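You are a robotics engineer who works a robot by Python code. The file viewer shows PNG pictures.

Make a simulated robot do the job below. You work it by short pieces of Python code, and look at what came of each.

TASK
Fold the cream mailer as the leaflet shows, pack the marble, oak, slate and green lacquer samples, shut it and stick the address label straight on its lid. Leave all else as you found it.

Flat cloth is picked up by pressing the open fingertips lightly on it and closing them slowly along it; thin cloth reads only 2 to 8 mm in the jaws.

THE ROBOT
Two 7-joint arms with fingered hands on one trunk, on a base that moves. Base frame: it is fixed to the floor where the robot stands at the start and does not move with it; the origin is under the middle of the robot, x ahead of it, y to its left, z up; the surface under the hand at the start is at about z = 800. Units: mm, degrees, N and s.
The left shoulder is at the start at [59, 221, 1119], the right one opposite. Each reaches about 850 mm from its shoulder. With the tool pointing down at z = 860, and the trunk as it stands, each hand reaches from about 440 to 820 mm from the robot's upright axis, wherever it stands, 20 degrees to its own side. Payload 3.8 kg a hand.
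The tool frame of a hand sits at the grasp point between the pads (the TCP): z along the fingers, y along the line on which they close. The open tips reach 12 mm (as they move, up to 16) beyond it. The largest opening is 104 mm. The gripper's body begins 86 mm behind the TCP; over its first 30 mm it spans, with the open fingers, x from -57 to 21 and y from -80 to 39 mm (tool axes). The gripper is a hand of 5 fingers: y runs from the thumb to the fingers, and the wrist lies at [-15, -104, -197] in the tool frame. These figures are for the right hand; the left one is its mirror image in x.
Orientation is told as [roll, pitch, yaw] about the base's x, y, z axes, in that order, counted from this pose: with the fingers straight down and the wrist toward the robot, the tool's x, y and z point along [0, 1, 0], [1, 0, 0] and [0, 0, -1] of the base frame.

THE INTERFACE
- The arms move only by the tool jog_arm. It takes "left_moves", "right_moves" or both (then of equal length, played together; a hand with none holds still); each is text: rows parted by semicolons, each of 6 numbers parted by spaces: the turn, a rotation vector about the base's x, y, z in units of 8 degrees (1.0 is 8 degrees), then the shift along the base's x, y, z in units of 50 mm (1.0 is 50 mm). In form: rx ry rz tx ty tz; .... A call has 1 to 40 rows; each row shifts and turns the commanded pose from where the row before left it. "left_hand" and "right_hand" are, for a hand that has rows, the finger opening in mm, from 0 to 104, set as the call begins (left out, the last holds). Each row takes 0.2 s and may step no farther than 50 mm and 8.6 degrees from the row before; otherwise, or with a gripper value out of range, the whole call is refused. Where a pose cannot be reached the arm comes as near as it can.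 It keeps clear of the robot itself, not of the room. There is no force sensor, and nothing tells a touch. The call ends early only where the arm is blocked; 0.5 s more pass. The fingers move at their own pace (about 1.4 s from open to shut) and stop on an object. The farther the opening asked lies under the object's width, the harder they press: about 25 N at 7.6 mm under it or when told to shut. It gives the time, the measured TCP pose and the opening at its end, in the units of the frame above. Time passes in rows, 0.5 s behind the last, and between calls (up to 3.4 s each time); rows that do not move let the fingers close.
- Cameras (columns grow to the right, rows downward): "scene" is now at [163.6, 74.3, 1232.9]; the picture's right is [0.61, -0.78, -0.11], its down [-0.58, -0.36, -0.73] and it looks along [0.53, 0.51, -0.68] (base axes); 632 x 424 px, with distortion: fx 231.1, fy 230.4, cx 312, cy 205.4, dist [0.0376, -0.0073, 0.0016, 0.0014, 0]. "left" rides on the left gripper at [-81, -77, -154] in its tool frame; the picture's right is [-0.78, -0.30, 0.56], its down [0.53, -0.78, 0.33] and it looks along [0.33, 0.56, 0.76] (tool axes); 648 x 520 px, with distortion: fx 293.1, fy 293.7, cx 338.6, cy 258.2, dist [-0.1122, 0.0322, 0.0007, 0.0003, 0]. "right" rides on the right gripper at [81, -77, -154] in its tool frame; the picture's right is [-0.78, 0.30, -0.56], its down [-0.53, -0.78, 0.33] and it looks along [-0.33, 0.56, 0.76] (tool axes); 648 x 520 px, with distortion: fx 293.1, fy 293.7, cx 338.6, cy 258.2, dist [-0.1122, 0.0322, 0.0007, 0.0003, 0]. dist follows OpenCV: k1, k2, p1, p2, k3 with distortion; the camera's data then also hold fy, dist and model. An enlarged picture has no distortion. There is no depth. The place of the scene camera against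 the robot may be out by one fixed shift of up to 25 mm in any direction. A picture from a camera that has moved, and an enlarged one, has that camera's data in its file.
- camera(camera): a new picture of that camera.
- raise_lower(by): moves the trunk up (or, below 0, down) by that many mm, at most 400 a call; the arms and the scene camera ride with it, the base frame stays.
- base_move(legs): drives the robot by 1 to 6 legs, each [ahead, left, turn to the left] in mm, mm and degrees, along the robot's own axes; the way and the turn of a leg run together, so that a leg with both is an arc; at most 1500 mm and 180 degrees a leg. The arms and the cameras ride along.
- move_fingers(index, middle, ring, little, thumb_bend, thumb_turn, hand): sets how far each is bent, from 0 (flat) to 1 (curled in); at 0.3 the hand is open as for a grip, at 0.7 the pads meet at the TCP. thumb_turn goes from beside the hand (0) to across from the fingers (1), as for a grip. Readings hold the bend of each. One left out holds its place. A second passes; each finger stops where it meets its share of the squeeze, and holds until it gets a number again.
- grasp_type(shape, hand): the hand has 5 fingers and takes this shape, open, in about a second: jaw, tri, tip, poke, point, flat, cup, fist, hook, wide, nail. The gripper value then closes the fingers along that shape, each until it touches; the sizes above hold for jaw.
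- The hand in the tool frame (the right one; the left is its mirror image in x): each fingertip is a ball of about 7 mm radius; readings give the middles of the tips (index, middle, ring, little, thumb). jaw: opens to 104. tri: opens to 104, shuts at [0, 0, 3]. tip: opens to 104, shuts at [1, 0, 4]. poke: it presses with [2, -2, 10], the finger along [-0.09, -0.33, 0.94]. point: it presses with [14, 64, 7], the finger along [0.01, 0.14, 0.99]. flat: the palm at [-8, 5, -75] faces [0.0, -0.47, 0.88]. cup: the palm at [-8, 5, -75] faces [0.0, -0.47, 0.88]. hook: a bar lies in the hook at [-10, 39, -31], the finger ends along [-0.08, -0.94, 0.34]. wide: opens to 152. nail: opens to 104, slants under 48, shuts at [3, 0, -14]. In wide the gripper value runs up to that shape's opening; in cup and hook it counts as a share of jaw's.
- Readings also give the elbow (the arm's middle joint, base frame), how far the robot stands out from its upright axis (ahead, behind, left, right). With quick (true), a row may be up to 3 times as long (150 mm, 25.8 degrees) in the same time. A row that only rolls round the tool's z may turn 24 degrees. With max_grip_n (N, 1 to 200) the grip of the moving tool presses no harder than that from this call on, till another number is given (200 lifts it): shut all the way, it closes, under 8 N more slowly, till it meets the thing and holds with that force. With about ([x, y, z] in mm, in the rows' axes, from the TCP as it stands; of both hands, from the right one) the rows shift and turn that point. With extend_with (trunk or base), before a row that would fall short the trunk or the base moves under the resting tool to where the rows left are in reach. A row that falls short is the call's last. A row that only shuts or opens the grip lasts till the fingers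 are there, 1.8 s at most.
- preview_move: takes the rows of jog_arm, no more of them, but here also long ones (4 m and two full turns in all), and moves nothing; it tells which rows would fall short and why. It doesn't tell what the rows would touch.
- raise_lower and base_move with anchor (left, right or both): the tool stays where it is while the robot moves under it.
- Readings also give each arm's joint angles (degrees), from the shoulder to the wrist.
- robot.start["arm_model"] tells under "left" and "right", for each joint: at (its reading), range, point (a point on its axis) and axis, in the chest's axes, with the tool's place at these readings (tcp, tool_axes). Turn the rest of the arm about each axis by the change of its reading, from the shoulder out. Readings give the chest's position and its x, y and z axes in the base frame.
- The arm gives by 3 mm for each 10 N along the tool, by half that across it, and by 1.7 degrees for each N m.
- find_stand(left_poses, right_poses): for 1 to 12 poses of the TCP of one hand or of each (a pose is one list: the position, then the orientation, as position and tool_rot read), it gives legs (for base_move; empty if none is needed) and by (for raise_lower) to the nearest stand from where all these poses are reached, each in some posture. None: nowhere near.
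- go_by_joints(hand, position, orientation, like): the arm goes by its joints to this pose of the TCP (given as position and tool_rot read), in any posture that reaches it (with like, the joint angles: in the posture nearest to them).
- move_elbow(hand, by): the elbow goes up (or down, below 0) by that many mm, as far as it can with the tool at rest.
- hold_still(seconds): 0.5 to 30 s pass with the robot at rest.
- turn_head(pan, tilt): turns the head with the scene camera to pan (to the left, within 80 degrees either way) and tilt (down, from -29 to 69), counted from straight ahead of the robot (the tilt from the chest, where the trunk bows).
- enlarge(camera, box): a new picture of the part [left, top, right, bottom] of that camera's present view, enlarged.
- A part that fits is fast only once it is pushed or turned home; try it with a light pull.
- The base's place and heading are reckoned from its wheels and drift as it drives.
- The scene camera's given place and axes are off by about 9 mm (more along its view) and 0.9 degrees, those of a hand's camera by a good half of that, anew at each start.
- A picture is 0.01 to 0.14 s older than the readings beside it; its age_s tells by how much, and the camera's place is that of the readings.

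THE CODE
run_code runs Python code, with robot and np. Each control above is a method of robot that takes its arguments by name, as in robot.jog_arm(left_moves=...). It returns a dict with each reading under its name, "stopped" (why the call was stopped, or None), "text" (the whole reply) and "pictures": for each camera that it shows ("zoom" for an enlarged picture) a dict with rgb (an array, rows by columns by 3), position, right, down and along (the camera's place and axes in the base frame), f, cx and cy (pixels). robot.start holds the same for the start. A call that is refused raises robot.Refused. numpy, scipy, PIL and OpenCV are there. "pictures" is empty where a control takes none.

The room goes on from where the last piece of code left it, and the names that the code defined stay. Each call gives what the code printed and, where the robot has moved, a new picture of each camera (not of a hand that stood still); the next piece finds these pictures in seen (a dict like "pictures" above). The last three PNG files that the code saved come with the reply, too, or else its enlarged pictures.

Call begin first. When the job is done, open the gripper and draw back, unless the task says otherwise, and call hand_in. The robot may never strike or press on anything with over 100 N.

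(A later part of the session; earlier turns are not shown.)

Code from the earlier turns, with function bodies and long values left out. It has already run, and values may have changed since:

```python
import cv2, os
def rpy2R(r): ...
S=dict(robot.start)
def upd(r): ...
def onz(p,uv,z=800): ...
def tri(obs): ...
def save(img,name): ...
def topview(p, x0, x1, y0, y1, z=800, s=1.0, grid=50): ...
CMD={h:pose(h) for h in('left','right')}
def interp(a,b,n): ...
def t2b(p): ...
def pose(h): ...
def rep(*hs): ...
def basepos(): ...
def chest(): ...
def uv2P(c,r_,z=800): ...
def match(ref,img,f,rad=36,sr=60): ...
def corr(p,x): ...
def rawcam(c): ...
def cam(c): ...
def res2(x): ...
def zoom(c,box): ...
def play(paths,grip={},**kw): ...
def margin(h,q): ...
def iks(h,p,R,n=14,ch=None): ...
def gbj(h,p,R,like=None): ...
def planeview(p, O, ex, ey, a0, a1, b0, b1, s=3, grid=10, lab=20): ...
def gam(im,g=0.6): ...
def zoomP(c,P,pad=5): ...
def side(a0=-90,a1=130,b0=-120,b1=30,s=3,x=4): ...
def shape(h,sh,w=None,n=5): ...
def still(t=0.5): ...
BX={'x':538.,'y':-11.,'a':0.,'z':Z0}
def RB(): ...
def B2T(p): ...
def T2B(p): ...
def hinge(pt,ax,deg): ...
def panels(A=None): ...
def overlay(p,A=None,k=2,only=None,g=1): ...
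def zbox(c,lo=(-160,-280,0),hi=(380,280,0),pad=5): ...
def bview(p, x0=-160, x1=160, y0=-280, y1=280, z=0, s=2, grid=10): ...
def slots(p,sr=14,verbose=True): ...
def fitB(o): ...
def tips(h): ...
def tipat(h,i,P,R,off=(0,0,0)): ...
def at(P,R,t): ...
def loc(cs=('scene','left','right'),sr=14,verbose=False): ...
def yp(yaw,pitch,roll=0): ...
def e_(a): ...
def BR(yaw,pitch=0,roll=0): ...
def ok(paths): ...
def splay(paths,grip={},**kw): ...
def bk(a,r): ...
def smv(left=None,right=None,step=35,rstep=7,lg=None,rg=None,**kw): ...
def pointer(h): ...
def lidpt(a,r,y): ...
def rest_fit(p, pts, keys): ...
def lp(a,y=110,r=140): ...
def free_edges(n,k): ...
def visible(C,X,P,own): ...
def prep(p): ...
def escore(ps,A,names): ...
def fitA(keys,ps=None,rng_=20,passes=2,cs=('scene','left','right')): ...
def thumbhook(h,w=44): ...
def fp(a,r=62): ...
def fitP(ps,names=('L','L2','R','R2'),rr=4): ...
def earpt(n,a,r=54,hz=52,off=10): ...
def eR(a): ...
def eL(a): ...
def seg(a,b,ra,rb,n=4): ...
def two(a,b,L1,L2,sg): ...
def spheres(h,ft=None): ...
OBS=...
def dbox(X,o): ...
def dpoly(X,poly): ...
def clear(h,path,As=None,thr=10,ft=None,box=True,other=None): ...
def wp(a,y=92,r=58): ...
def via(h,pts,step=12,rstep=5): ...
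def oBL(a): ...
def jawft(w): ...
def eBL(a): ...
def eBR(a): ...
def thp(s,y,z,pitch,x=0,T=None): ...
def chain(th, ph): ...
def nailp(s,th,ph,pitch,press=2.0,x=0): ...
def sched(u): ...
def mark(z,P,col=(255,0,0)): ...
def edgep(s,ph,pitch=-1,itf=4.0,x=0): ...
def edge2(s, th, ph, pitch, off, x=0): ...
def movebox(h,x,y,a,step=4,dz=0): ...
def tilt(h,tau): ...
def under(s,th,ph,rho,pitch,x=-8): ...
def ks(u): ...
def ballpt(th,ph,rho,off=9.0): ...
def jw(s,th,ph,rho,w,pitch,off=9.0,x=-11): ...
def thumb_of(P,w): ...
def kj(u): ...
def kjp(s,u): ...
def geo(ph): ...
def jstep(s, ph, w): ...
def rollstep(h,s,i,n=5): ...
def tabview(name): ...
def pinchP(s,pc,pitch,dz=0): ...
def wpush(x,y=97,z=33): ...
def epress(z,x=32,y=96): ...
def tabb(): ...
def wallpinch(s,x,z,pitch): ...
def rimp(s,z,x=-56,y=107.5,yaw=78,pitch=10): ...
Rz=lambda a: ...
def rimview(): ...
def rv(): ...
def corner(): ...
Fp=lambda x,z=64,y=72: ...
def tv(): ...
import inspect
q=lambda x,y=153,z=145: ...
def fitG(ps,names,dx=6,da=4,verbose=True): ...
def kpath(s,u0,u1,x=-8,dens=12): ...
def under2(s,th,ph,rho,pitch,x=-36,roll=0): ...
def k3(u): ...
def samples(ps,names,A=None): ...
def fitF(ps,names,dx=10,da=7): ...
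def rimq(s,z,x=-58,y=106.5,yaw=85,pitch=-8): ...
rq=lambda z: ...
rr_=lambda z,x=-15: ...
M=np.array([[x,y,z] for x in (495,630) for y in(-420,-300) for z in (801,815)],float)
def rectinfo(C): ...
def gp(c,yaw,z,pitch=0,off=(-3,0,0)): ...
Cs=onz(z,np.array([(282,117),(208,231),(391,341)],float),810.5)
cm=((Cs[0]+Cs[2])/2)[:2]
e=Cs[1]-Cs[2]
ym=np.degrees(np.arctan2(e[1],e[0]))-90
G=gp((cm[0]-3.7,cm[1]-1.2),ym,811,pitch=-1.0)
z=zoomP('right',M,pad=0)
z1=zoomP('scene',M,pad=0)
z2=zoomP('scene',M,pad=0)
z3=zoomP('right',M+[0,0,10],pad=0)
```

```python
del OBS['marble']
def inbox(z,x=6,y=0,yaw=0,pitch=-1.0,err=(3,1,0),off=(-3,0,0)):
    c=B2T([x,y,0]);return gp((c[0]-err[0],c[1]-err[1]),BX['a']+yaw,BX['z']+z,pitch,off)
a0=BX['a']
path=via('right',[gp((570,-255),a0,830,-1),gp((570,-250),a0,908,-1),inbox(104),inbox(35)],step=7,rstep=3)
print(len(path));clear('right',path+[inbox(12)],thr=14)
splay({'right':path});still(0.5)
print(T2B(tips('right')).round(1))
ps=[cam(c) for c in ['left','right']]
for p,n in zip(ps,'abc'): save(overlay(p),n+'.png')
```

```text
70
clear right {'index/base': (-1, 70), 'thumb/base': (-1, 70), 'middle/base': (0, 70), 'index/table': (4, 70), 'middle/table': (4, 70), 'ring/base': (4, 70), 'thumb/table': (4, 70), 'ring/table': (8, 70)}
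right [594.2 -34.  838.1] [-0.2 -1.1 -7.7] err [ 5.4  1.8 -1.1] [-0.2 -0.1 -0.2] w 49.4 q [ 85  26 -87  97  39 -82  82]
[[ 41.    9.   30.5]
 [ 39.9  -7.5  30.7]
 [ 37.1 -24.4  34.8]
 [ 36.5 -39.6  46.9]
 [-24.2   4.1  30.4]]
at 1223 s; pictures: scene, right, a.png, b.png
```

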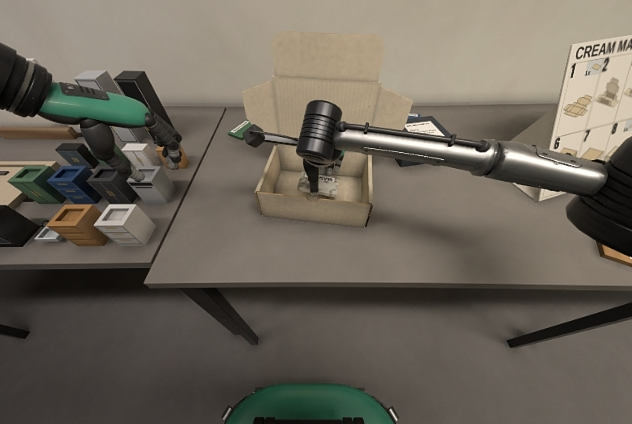

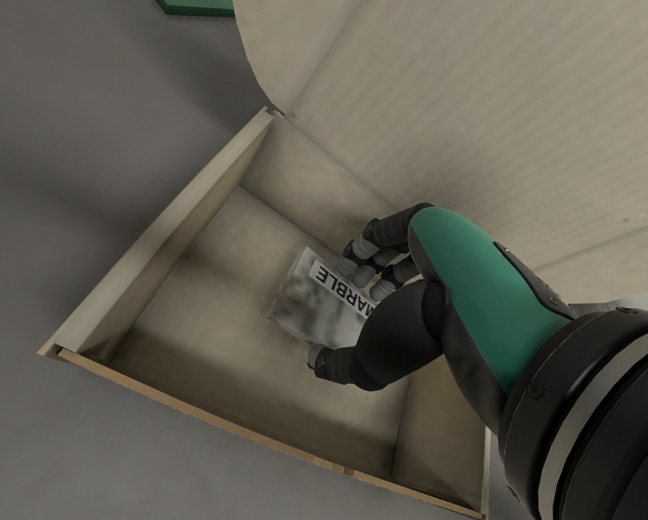

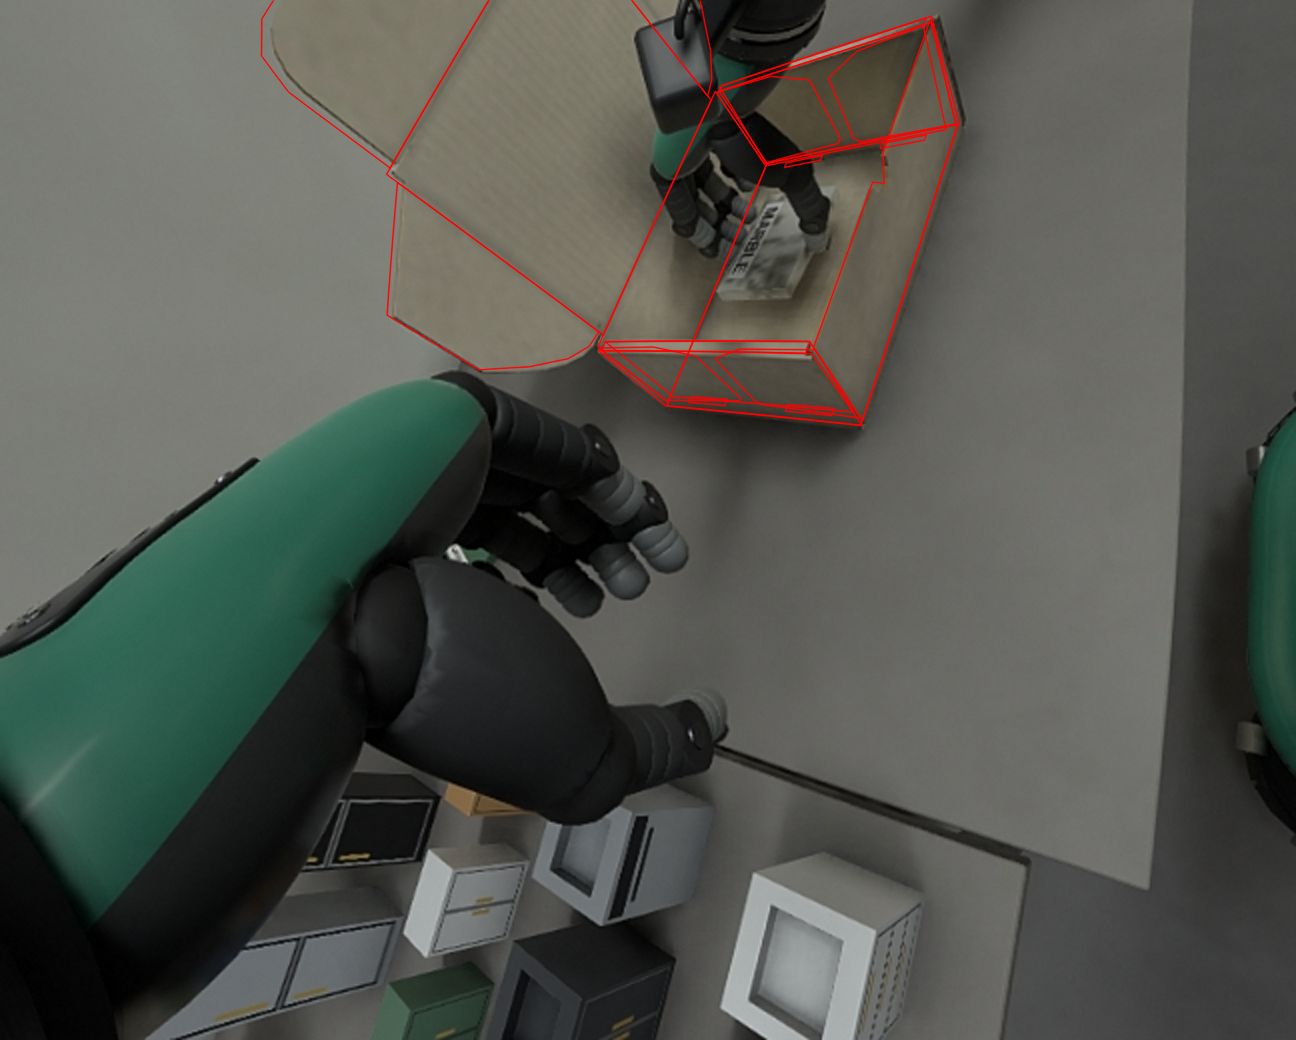

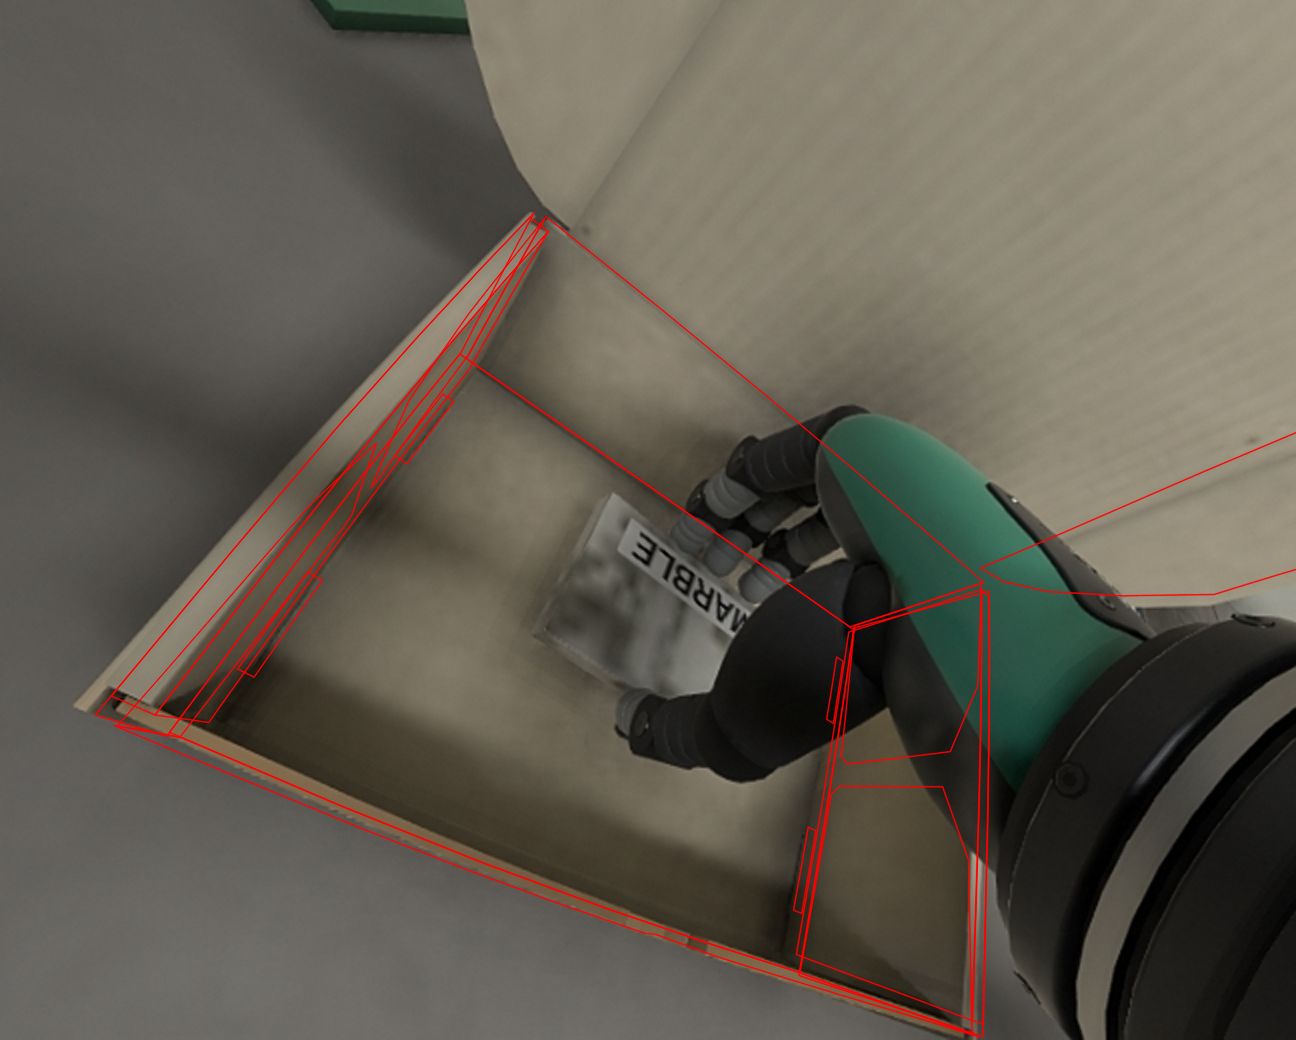

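```python
splay({'right':interp(CMD['right'],inbox(12.3),7)});still(0.5);rep('right');print(T2B(tips('right'))[[0,1,4]].round(1))
play({'right':[CMD['right']]*3},{'right':68});still(0.5)
splay({'right':via('right',[inbox(30),inbox(105),(np.array([500,-330,930.]),rpy2R([0,0,-10]))],step=14)});still(0.5)
ps=[cam(c) for c in ['scene','left','right']]
z=zbox('scene',(-80,-120,0),(80,120,80));save(z['rgb'],'a.png')
OM=np.array([[x,y,z] for x in (400,540) for y in(-760,-530) for z in (801,815)],float)
zo=zoomP('right',OM,pad=2);save(gam(zo['rgb'],0.8),'b.png')
```

```text
right [595.6 -33.8 819.2] [-0.2 -1.7 -7.7] err [6.7 2.  2.7] [-0.3 -0.7 -0.2] w 47.8 q [ 83  25 -88  96  36 -80  83]
right [595.7 -33.9 819.2] [-0.2 -1.8 -7.7] err [6.8 2.  2.7] [-0.3 -0.8 -0.2] w 47.5 q [ 83  25 -88  96  36 -80  83]
[[ 40.5  10.1  11.6]
 [ 42.5  -6.5  12.8]
 [-23.    4.9  11.3]]
right [ 505.  -328.8  929.8] [ -0.1  -0.1 -10.1] err [ 5.   1.2 -0.2] [-0.1 -0.1 -0.1] w 66.7 q [ 86  85 -74 128  60 -70  57]
at 1235 s; pictures: scene, right, a.png, b.png
```

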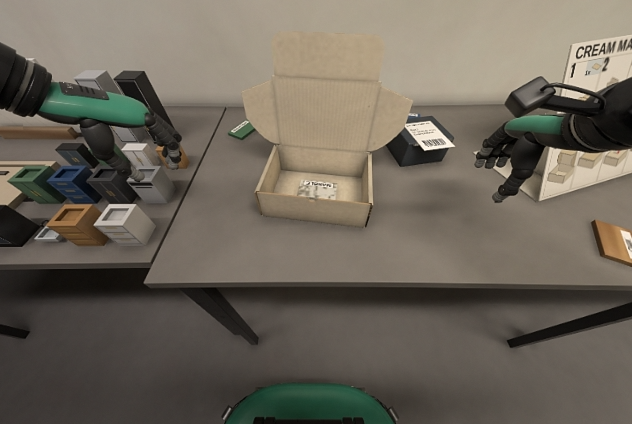

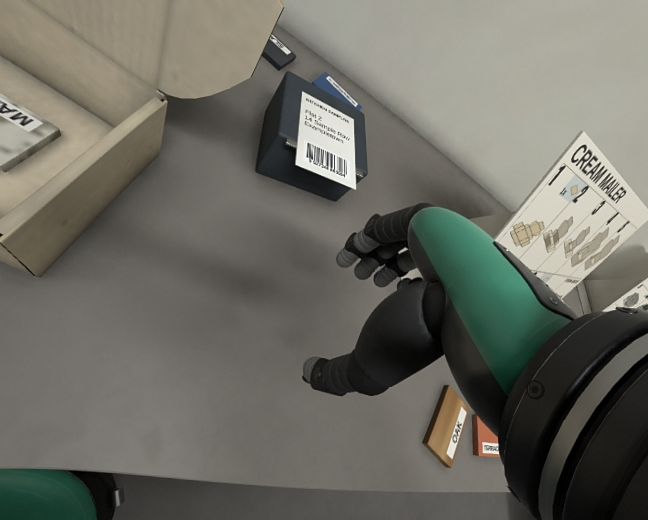

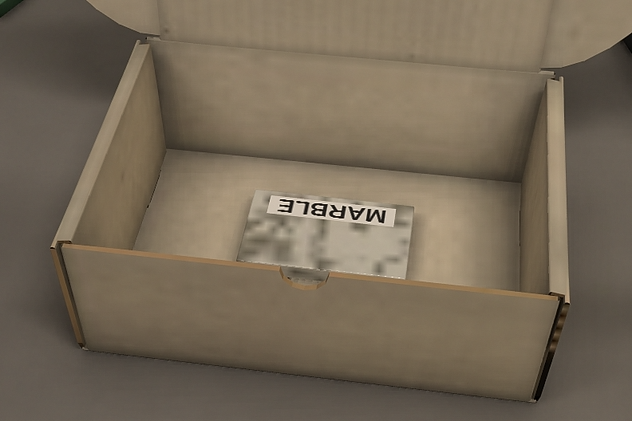

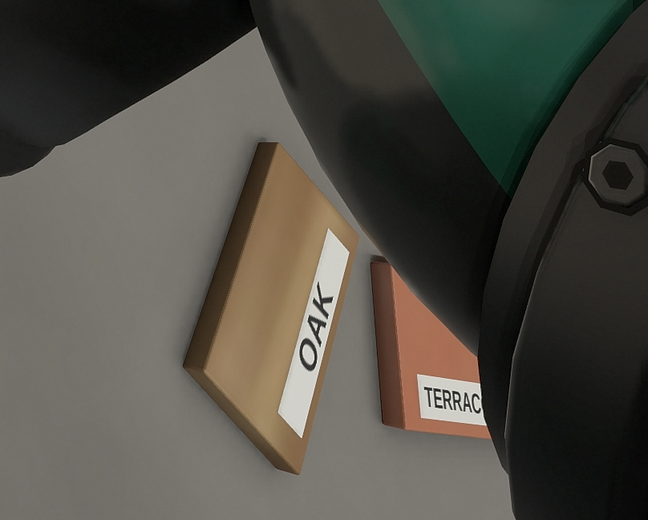

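```python
Co=onz(zo,np.array([(278,143),(358,237),(298,475),(203,371)],float),812);print(Co.round(1));rectinfo(Co)
print('bottom',onz(zo,np.array([(259,143),(183,367),(277,468)],float),801).round(1))
print('terra',onz(zo,np.array([(371,262),(383,424),(487,439)],float),801).round(1))
upd(robot.turn_head(pan=-40,tilt=45));still(0.5)
p=cam('scene');save(topview(p,350,750,-850,-400,z=808,s=1.6),'a.png');save(p['rgb'],'b.png')
zo2=zoomP('scene',OM,pad=2);save(gam(zo2['rgb'],0.8),'c.png')
upd(robot.turn_head(pan=0,tilt=40))
```

```text
[[ 507.5 -602.5  812. ]
 [ 482.  -649.5  812. ]
 [ 404.  -607.7  812. ]
 [ 429.4 -560.3  812. ]]
centre [ 455.7 -605.   812. ] e1 53.6 -118.3 e2 88.6 151.7
bottom [[ 507.9 -605.5  801. ]
 [ 429.2 -563.2  801. ]
 [ 403.9 -611.2  801. ]]
terra [[ 475.6 -673.7  801. ]
 [ 421.1 -674.3  801. ]
 [ 421.  -744.7  801. ]]
at 1238 s; pictures: scene, a.png, b.png, c.png
```

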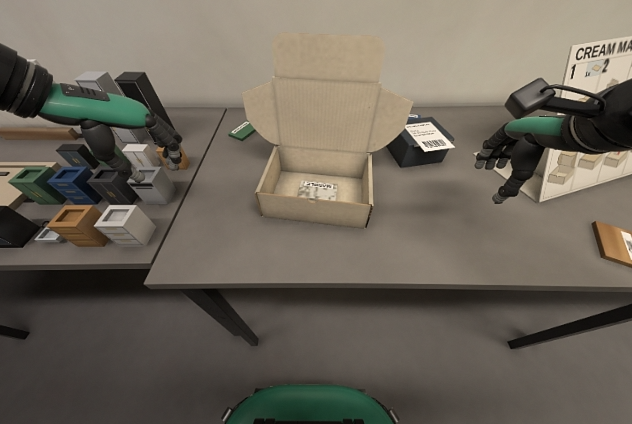

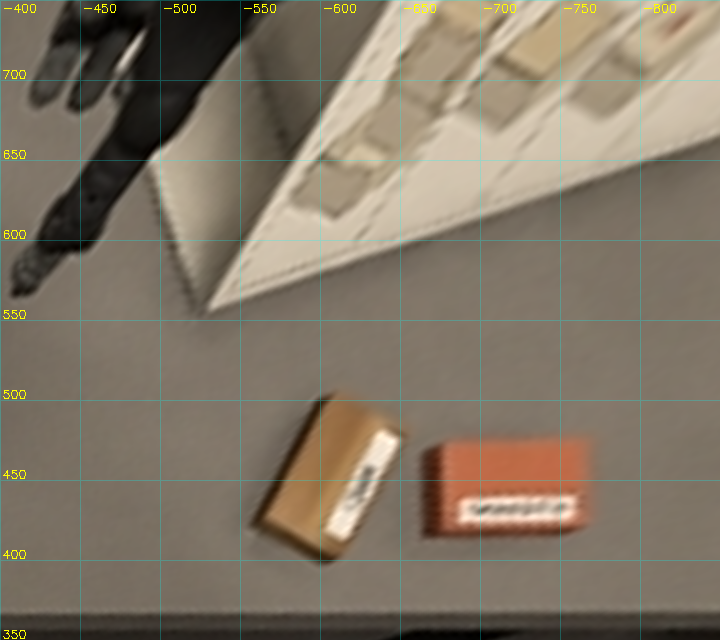

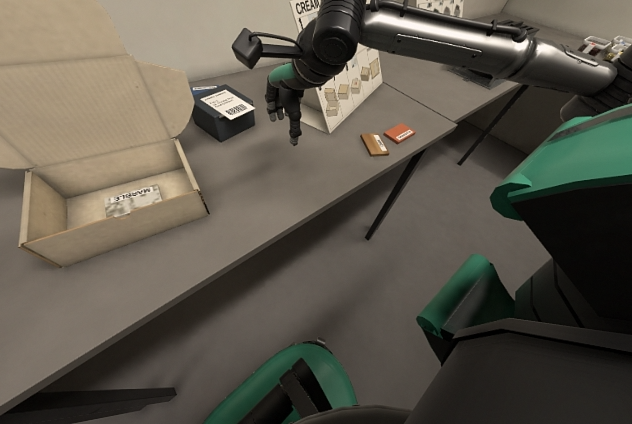

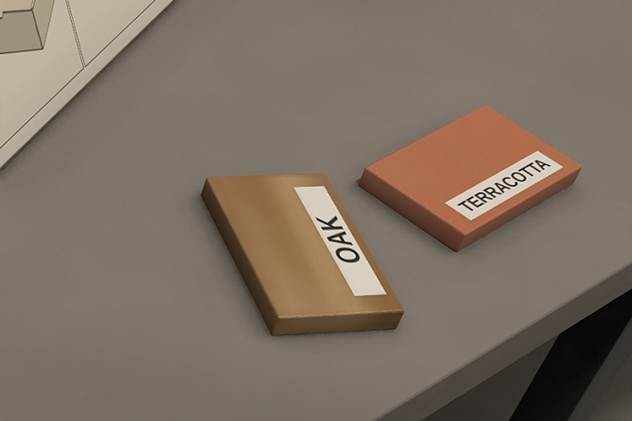

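```python
Ct=[tri([(zo,a),(zo2,b)]) for a,b in (((278,143),(207,178)),((358,237),(326,174)),((298,475),(404,311)),((203,371),(279,318)))]
print([(c[0].round(1),np.round(c[1],1)) for c in Ct])
OBS['terra']=([448,-719,806],[28,45,5],0)
co=(455.7,-606.5);yo=61.7
path=via('right',[gp((450,-480),30,905,-1),gp(co,yo,880,-1),gp(co,yo,845,-1)],step=16,rstep=6)
clear('right',path+[gp(co,yo,812,-1)],thr=25)
try:
    ok({'right':path+[gp(co,yo,811,-1)]})
    splay({'right':path},{'right':72});still(0.5)
    print(tips('right').round(1))
    OM=np.array([[x,y,z] for x in (400,510) for y in(-680,-555) for z in (801,815)],float)
    zo=zoomP('right',OM,pad=5);save(gam(zo['rgb'],0.8),'a.png')
except RuntimeError as e: print(e)
```

```text
[(array([ 510.1, -617.1,  800.8]), array([0.2, 0.2])), (array([ 483.6, -666.2,  800.9]), array([0., 0.])), (array([ 402.8, -619.7,  803.1]), array([0., 0.])), (array([ 429. , -572.4,  801.8]), array([0.1, 0.1]))]
clear right {'index/table': (0, 22), 'middle/table': (0, 22), 'thumb/table': (0, 22), 'ring/table': (4, 22), 'little/table': (17, 22), 'thumb/terra': (23, 22)}
right [ 458.3 -604.3  843.5] [-0.1 -1.3 61.6] err [ 5.2  0.7 -1.5] [ 0.2 -0.2 -0.1] w 69.8 q [ 87  82 -90  53 135 -82 -98]
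[[ 474.1 -564.   840.2]
 [ 488.8 -571.6  840.3]
 [ 504.  -578.8  844.4]
 [ 514.9 -588.4  857.3]
 [ 437.1 -643.6  840.6]]
at 1243 s; pictures: scene, right, a.png
```

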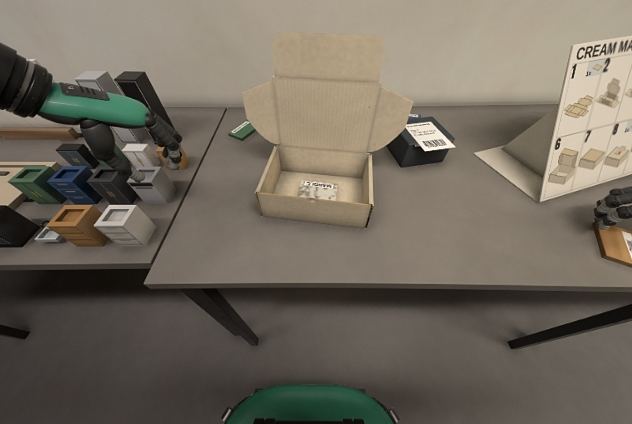

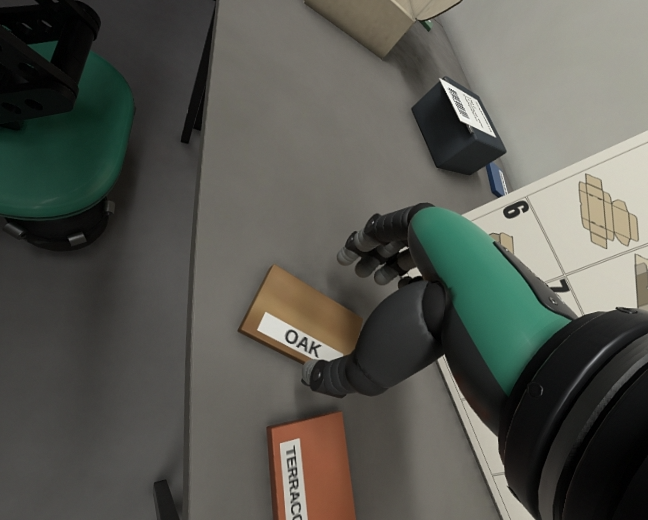

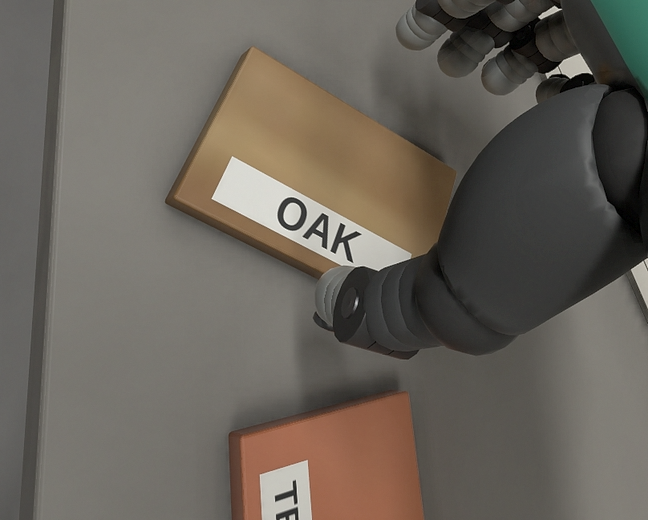

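```python
def refine(z,a,b,c,zt=811):
    # a-b short edge, a-c long edge
    Cs=onz(z,np.array([a,b,c],float),zt);e=Cs[2]-Cs[0];s=Cs[1]-Cs[0]
    print(Cs.round(1),np.linalg.norm(e).round(1),np.linalg.norm(s).round(1),np.degrees(np.arctan2(e[1],e[0])).round(1),np.degrees(np.arctan2(s[1],s[0])).round(1))
    return ((Cs[1]+Cs[2])/2)[:2],np.degrees(np.arctan2(e[1],e[0]))
co,al=refine(zo,(253,48),(175,196),(456,169));print(co)
def descend(h,c,yaw,pitch=-1.0,zs=(822,815,813,811.5),off=None):
    off=off if off is not None else ((-3,0,0) if h=='right' else (3,0,0))
    for z_ in zs:
        e=(pose(h)[0]-CMD[h][0]) if z_>=815 else e
        G=gp((c[0]-e[0],c[1]-e[1]),yaw,z_,pitch,off)
        play({h:interp(CMD[h],G,4 if z_>815 else 2)+[G]});rep(h);print(tips(h)[[0,1,2,4],2].round(1))
    return G
G=descend('right',co,al+90)
zo=zoomP('right',OM,pad=5);save(gam(zo['rgb'],0.8),'a.png');print(tips('right').round(1))
```

```text
[[ 428.8 -561.8  811. ]
 [ 403.7 -608.1  811. ]
 [ 506.3 -601.7  811. ]] 87.2 52.6 -27.3 -118.5
[ 455.  -604.9]
right [ 452.4 -604.   819.1] [-0.2 -1.2 62.6] err [ 5.2  0.2 -2.9] [ 0.1 -0.3 -0.2] w 69.8 q [  83   81  -91   52  138  -80 -102]
[815.6 815.7 819.8 816. ]
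right [ 453.7 -602.8  813.6] [-0.1 -1.2 62.7] err [ 6.6  0.9 -1.4] [ 0.1 -0.2 -0.1] w 69.8 q [  82   80  -91   51  138  -80 -103]
[810.1 810.2 814.3 810.5]
right [ 454.2 -602.8  812.3] [-0.2 -1.2 62.6] err [ 7.   1.  -0.7] [ 0.1 -0.3 -0.2] w 69.8 q [  82   80  -91   51  138  -80 -103]
[808.8 808.9 813.  809.2]
right [ 453.6 -602.4  812.8] [-0.2 -1.  62.6] err [6.4 1.4 1.3] [-0.1 -0.2 -0.2] w 72.7 q [  82   80  -91   51  138  -79 -103]
[809.1 809.3 813.4 809.8]
[[ 468.6 -561.6  809.1]
 [ 483.4 -568.9  809.3]
 [ 498.8 -575.8  813.4]
 [ 509.9 -585.1  826.4]
 [ 433.3 -641.9  809.8]]
at 1247 s; pictures: scene, right, a.png
```

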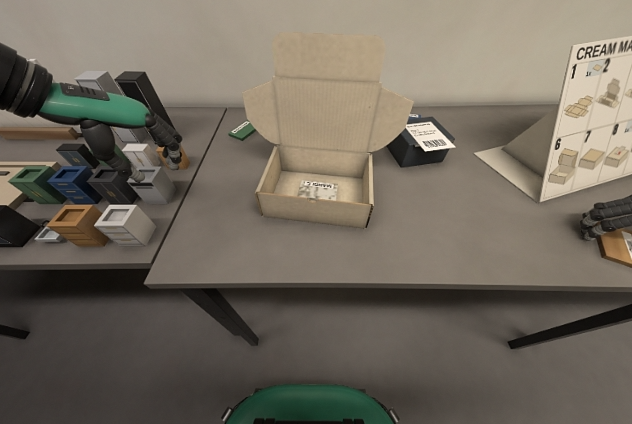

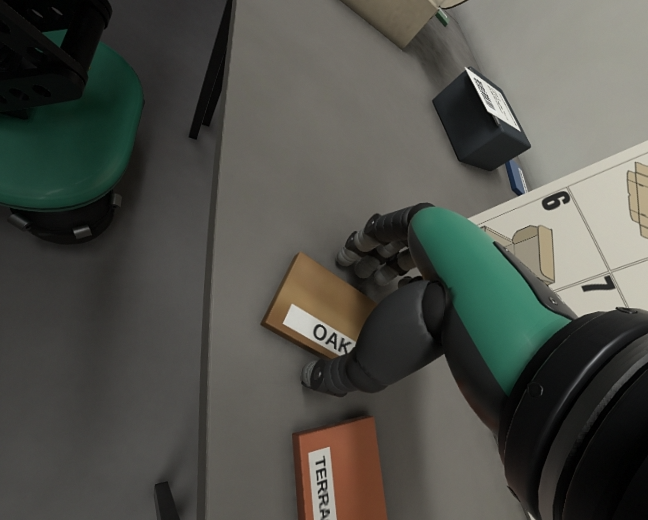

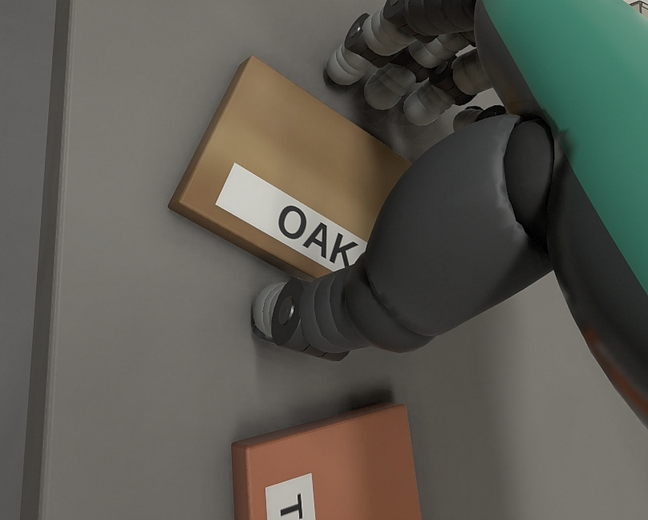

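```python
for dz in (-1.5,-3):
    play({'right':[(G[0]+[0,0,dz],G[1])]*3});rep('right');print(tips('right')[[0,1,2,4],2].round(1))
zo=zoomP('right',OM,pad=5);save(gam(zo['rgb'],0.8),'a.png')
```

```text
right [ 453.6 -602.2  812.3] [-0.2 -0.8 62.6] err [6.5 1.6 2.3] [-0.3 -0.1 -0.2] w 71.5 q [  82   80  -91   52  138  -79 -103]
[808.5 808.6 812.7 809.5]
right [ 454.  -602.4  812.5] [-0.3 -0.6 62.6] err [6.8 1.4 4. ] [-0.5 -0.1 -0.2] w 73.7 q [  82   80  -91   51  138  -79 -103]
[808.5 808.7 812.8 809.8]
at 1249 s; pictures: scene, a.png
```

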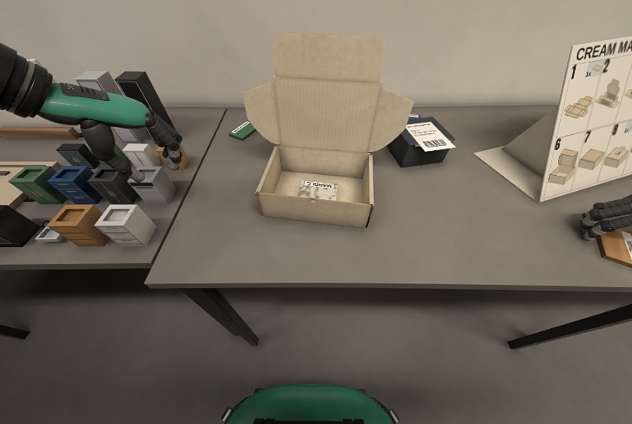

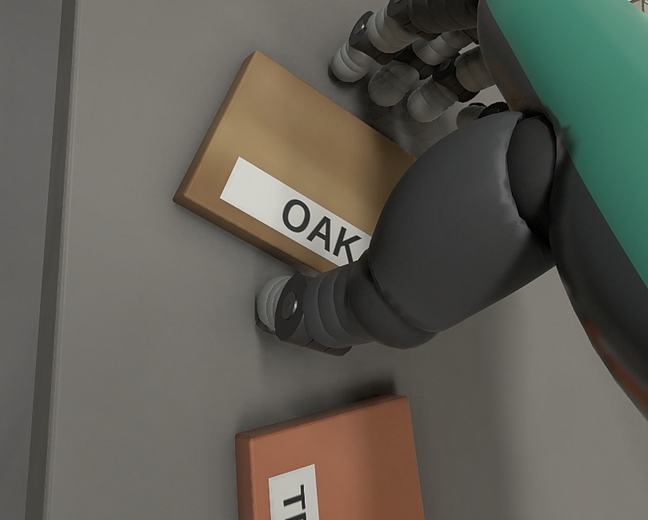

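```python
def closelift(h,G,F=8,w=45,up=16):
    play({h:[G]*8},{h:w},max_grip_n=F);still(0.8);rep(h);print(tips(h)[[0,1,2,4]].round(1).tolist())
    splay({h:interp(G,(G[0]+[0,0,up],G[1]),7)});still(1.0);rep(h)
G=(G[0]+[0,0,-0.5],G[1])
closelift('right',G)
zo=zoomP('right',OM,pad=5);save(gam(zo['rgb'],0.8),'a.png')
upd(robot.turn_head(pan=-40,tilt=45));still(0.5)
zo2=zoomP('scene',OM,pad=8);save(gam(zo2['rgb'],0.8),'b.png')
upd(robot.turn_head(pan=0,tilt=40))
```

```text
right [ 453.2 -604.7  812.6] [-0.2 -0.9 62.6] err [ 6.1 -0.9  1.6] [-0.2 -0.1 -0.2] w 47.9 q [  82   80  -91   51  138  -79 -103]
[[460.6, -577.1, 809.7], [476.3, -584.3, 808.6], [490.5, -592.7, 812.4], [435.6, -638.0, 808.9]]
right [ 453.4 -602.8  825.8] [ 0.  -1.3 62.5] err [ 6.3  0.9 -1.2] [ 0.3 -0.1 -0.2] w 47.7 q [  83   82  -90   52  137  -81 -101]
right [ 453.5 -602.6  825.7] [ 0.  -1.3 62.5] err [ 6.3  1.1 -1.3] [ 0.3 -0.1 -0.2] w 47.7 q [  83   82  -90   52  137  -81 -101]
at 1258 s; pictures: scene, right, a.png, b.png
```

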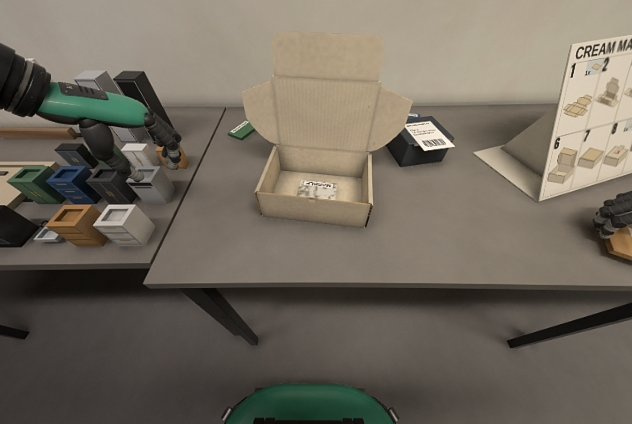

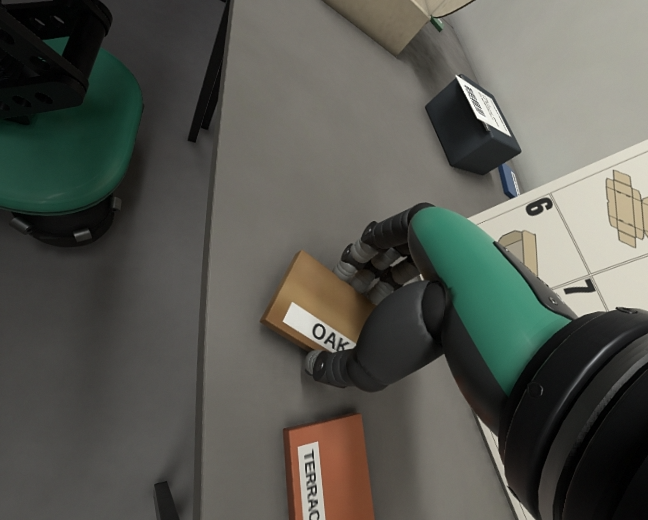

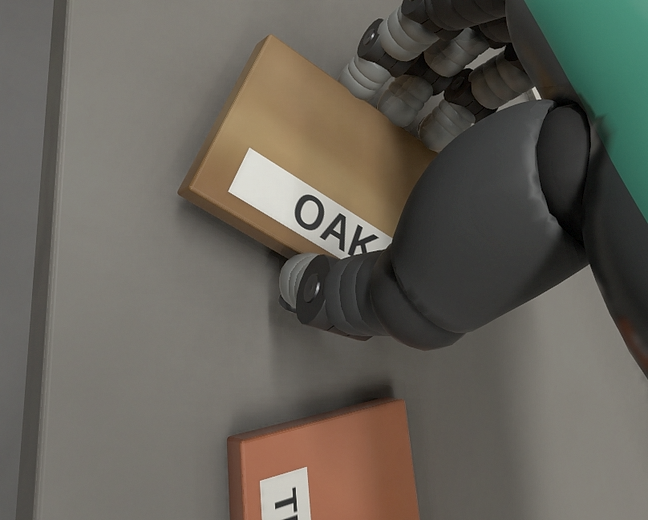

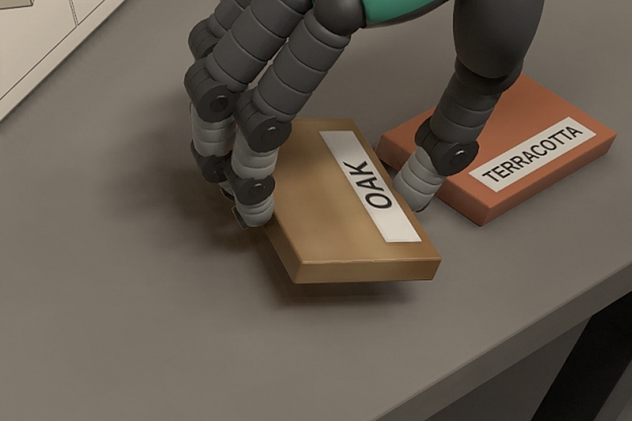

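```python
path=via('right',[gp((465,-540),55,832,-1),gp((520,-380),20,832,-1),gp((560,-255),a0,832,-1),gp((560,-250),a0,908,-1),inbox(104),inbox(42)],step=8,rstep=3)
print(len(path));clear('right',path,thr=14)
ok({'right':path[:40]})
play({'right':path});still(0.5);rep('right')
print(T2B(tips('right')).round(1))
z=zoomP('left',B2T([[x,y,z] for x in(-50,60) for y in(-60,60) for z in (0,50)]),pad=5);save(gam(z['rgb'],0.8),'a.png')
```

```text
93
clear right {}
right [594.2 -32.  843.9] [-0.4 -1.  -7.6] err [ 5.3  3.8 -2.3] [-0.4  0.1 -0.1] w 48.4 q [ 88  25 -89  97  41 -82  83]
[[ 36.5  12.9  36.5]
 [ 37.3  -4.   36.7]
 [ 35.3 -20.6  41.1]
 [ 32.7 -36.7  52.9]
 [-28.3   6.   36.1]]
at 1278 s; pictures: scene, right, a.png
```

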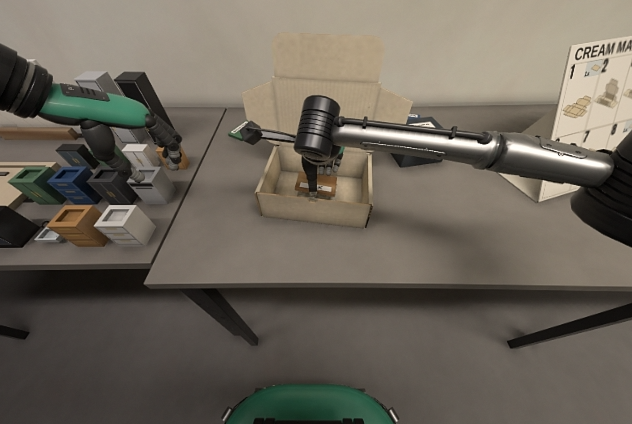

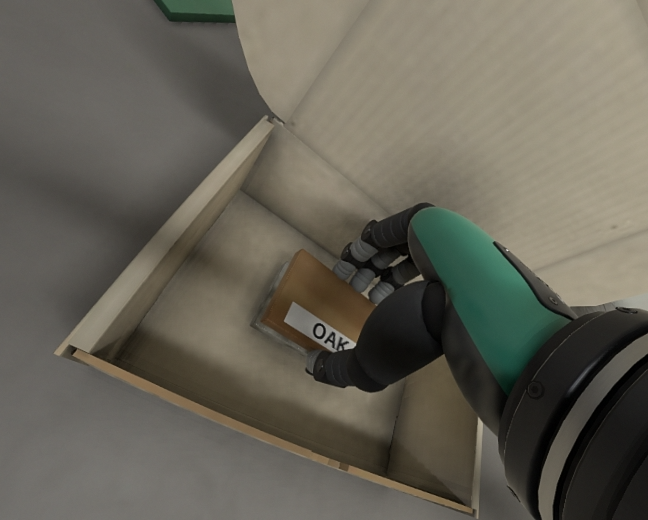

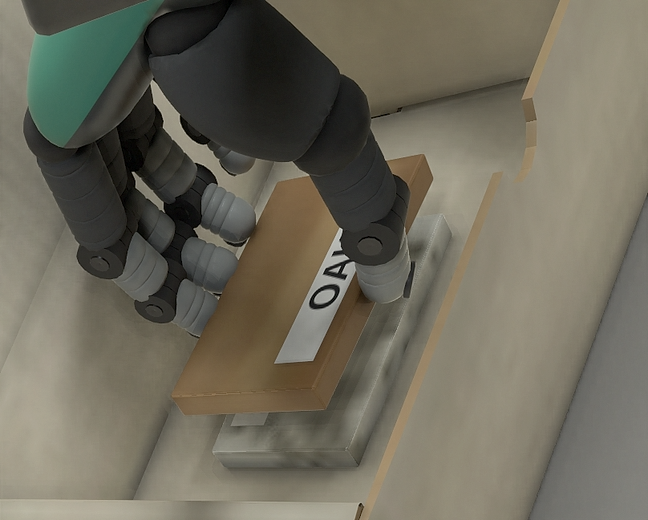

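```python
def setdown(h,f,z0,z1,step=2):
    e0=None
    for z_ in np.arange(z0,z1-.1,-step):
        P=f(z_);play({h:interp(CMD[h],P,3 if e0 is None else 1)+[P]})
        e=(pose(h)[0]-CMD[h][0])[2];print(z_,round(e,1),T2B(pose(h)[0]).round(1),S[h+'_grip_width'])
        if e0 is None: e0=e
        if e>max(e0,-1.0)+1.8: break
    return z_
f=lambda z_: inbox(z_,x=8,y=-2)
zz=setdown('right',f,30,20)
play({'right':[CMD['right']]*3},{'right':68});still(0.5)
splay({'right':via('right',[f(45),f(105),(np.array([540,-290,950.]),rpy2R([0,0,10]))],step=14)});still(0.5)
z=zbox('scene',(-80,-120,0),(80,120,80));save(z['rgb'],'a.png')
SM=np.array([[x,y,z] for x in (860,1000) for y in(-400,-110) for z in (801,815)],float)
zs1=zoomP('right',SM,pad=5);save(gam(zs1['rgb'],0.7),'b.png')
print(basepos(),S['stands out'],S['trunk travel left (down, up)'])
```

```text
30.0 -0.9 [10.7  4.6 29.1] 48.4
28.0 -2.3 [10.5  4.6 25.7] 48.4
26.0 -0.5 [10.2  3.7 25.5] 48.4
24.0 0.8 [ 9.5  5.2 24.8] 48.4
22.0 -0.4 [10.1  5.5 21.6] 48.4
20.0 -0.5 [ 9.4  4.9 19.5] 48.4
right [ 546.8 -285.4  946.3] [-0.2 -0.1 10. ] err [ 6.8  4.6 -3.7] [-0.2 -0.1 -0. ] w 69.0 q [ 92  77 -77 119  70 -64  36]
[ 23.4 -14.3  -0.1] [592.0, 372.0, 570.0, 568.0] [-199.0, 257.0]
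at 1290 s; pictures: scene, right, a.png, b.png
```

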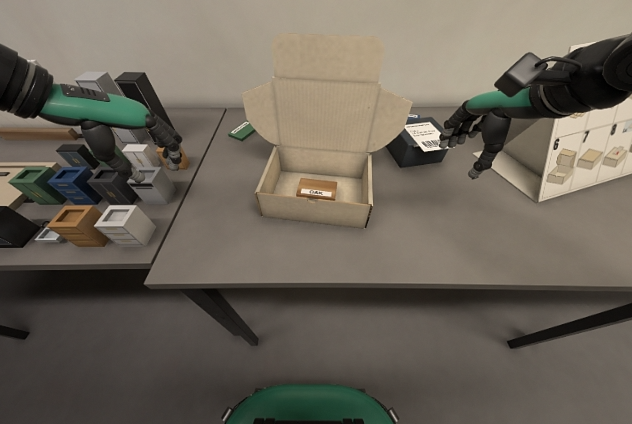

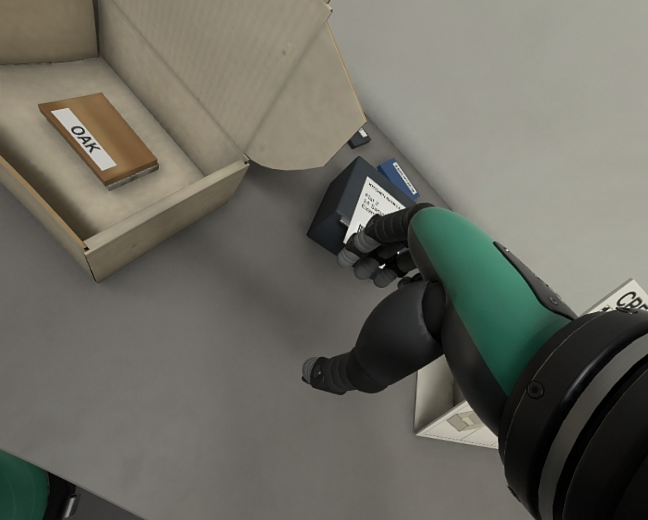

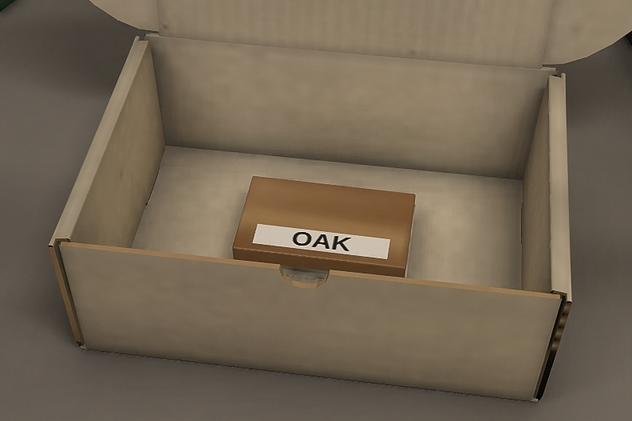

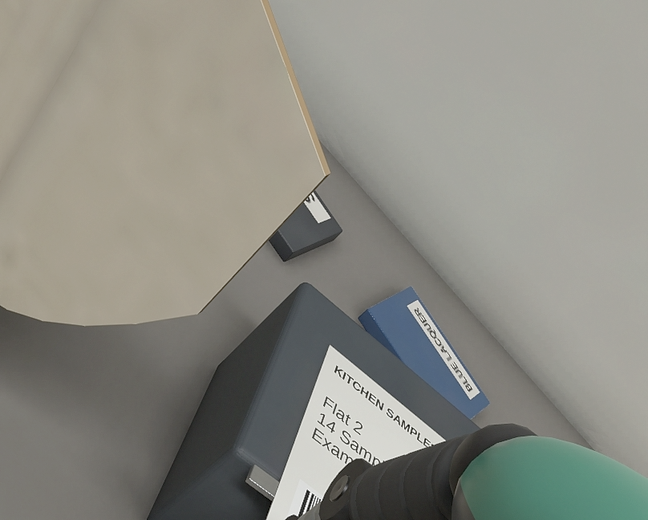

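```python
upd(robot.turn_head(pan=0,tilt=69));still(0.5)
p=cam('scene');save(cv2.resize(gam(p['rgb'],0.6),None,fx=2,fy=2,interpolation=cv2.INTER_CUBIC),'a.png')
save(gam(topview(p,-200,800,-600,600,z=0,s=0.8,grid=100),0.6),'b.png')
PD=p
upd(robot.turn_head(pan=0,tilt=40))
def T2base(P,R):
    return P,R
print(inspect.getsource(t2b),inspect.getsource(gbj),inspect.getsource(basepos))
print(S['chest position'],S['chest axes'])
```

```text
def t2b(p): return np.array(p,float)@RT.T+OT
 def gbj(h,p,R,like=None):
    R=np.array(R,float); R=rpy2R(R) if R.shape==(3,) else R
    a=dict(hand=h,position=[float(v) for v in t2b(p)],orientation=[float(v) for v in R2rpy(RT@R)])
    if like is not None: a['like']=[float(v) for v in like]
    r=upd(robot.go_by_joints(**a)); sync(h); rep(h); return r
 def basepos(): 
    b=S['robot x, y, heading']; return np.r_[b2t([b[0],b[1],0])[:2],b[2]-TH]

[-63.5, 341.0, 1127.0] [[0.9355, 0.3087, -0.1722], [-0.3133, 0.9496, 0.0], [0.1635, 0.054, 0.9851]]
at 1293 s; pictures: scene, a.png, b.png
```

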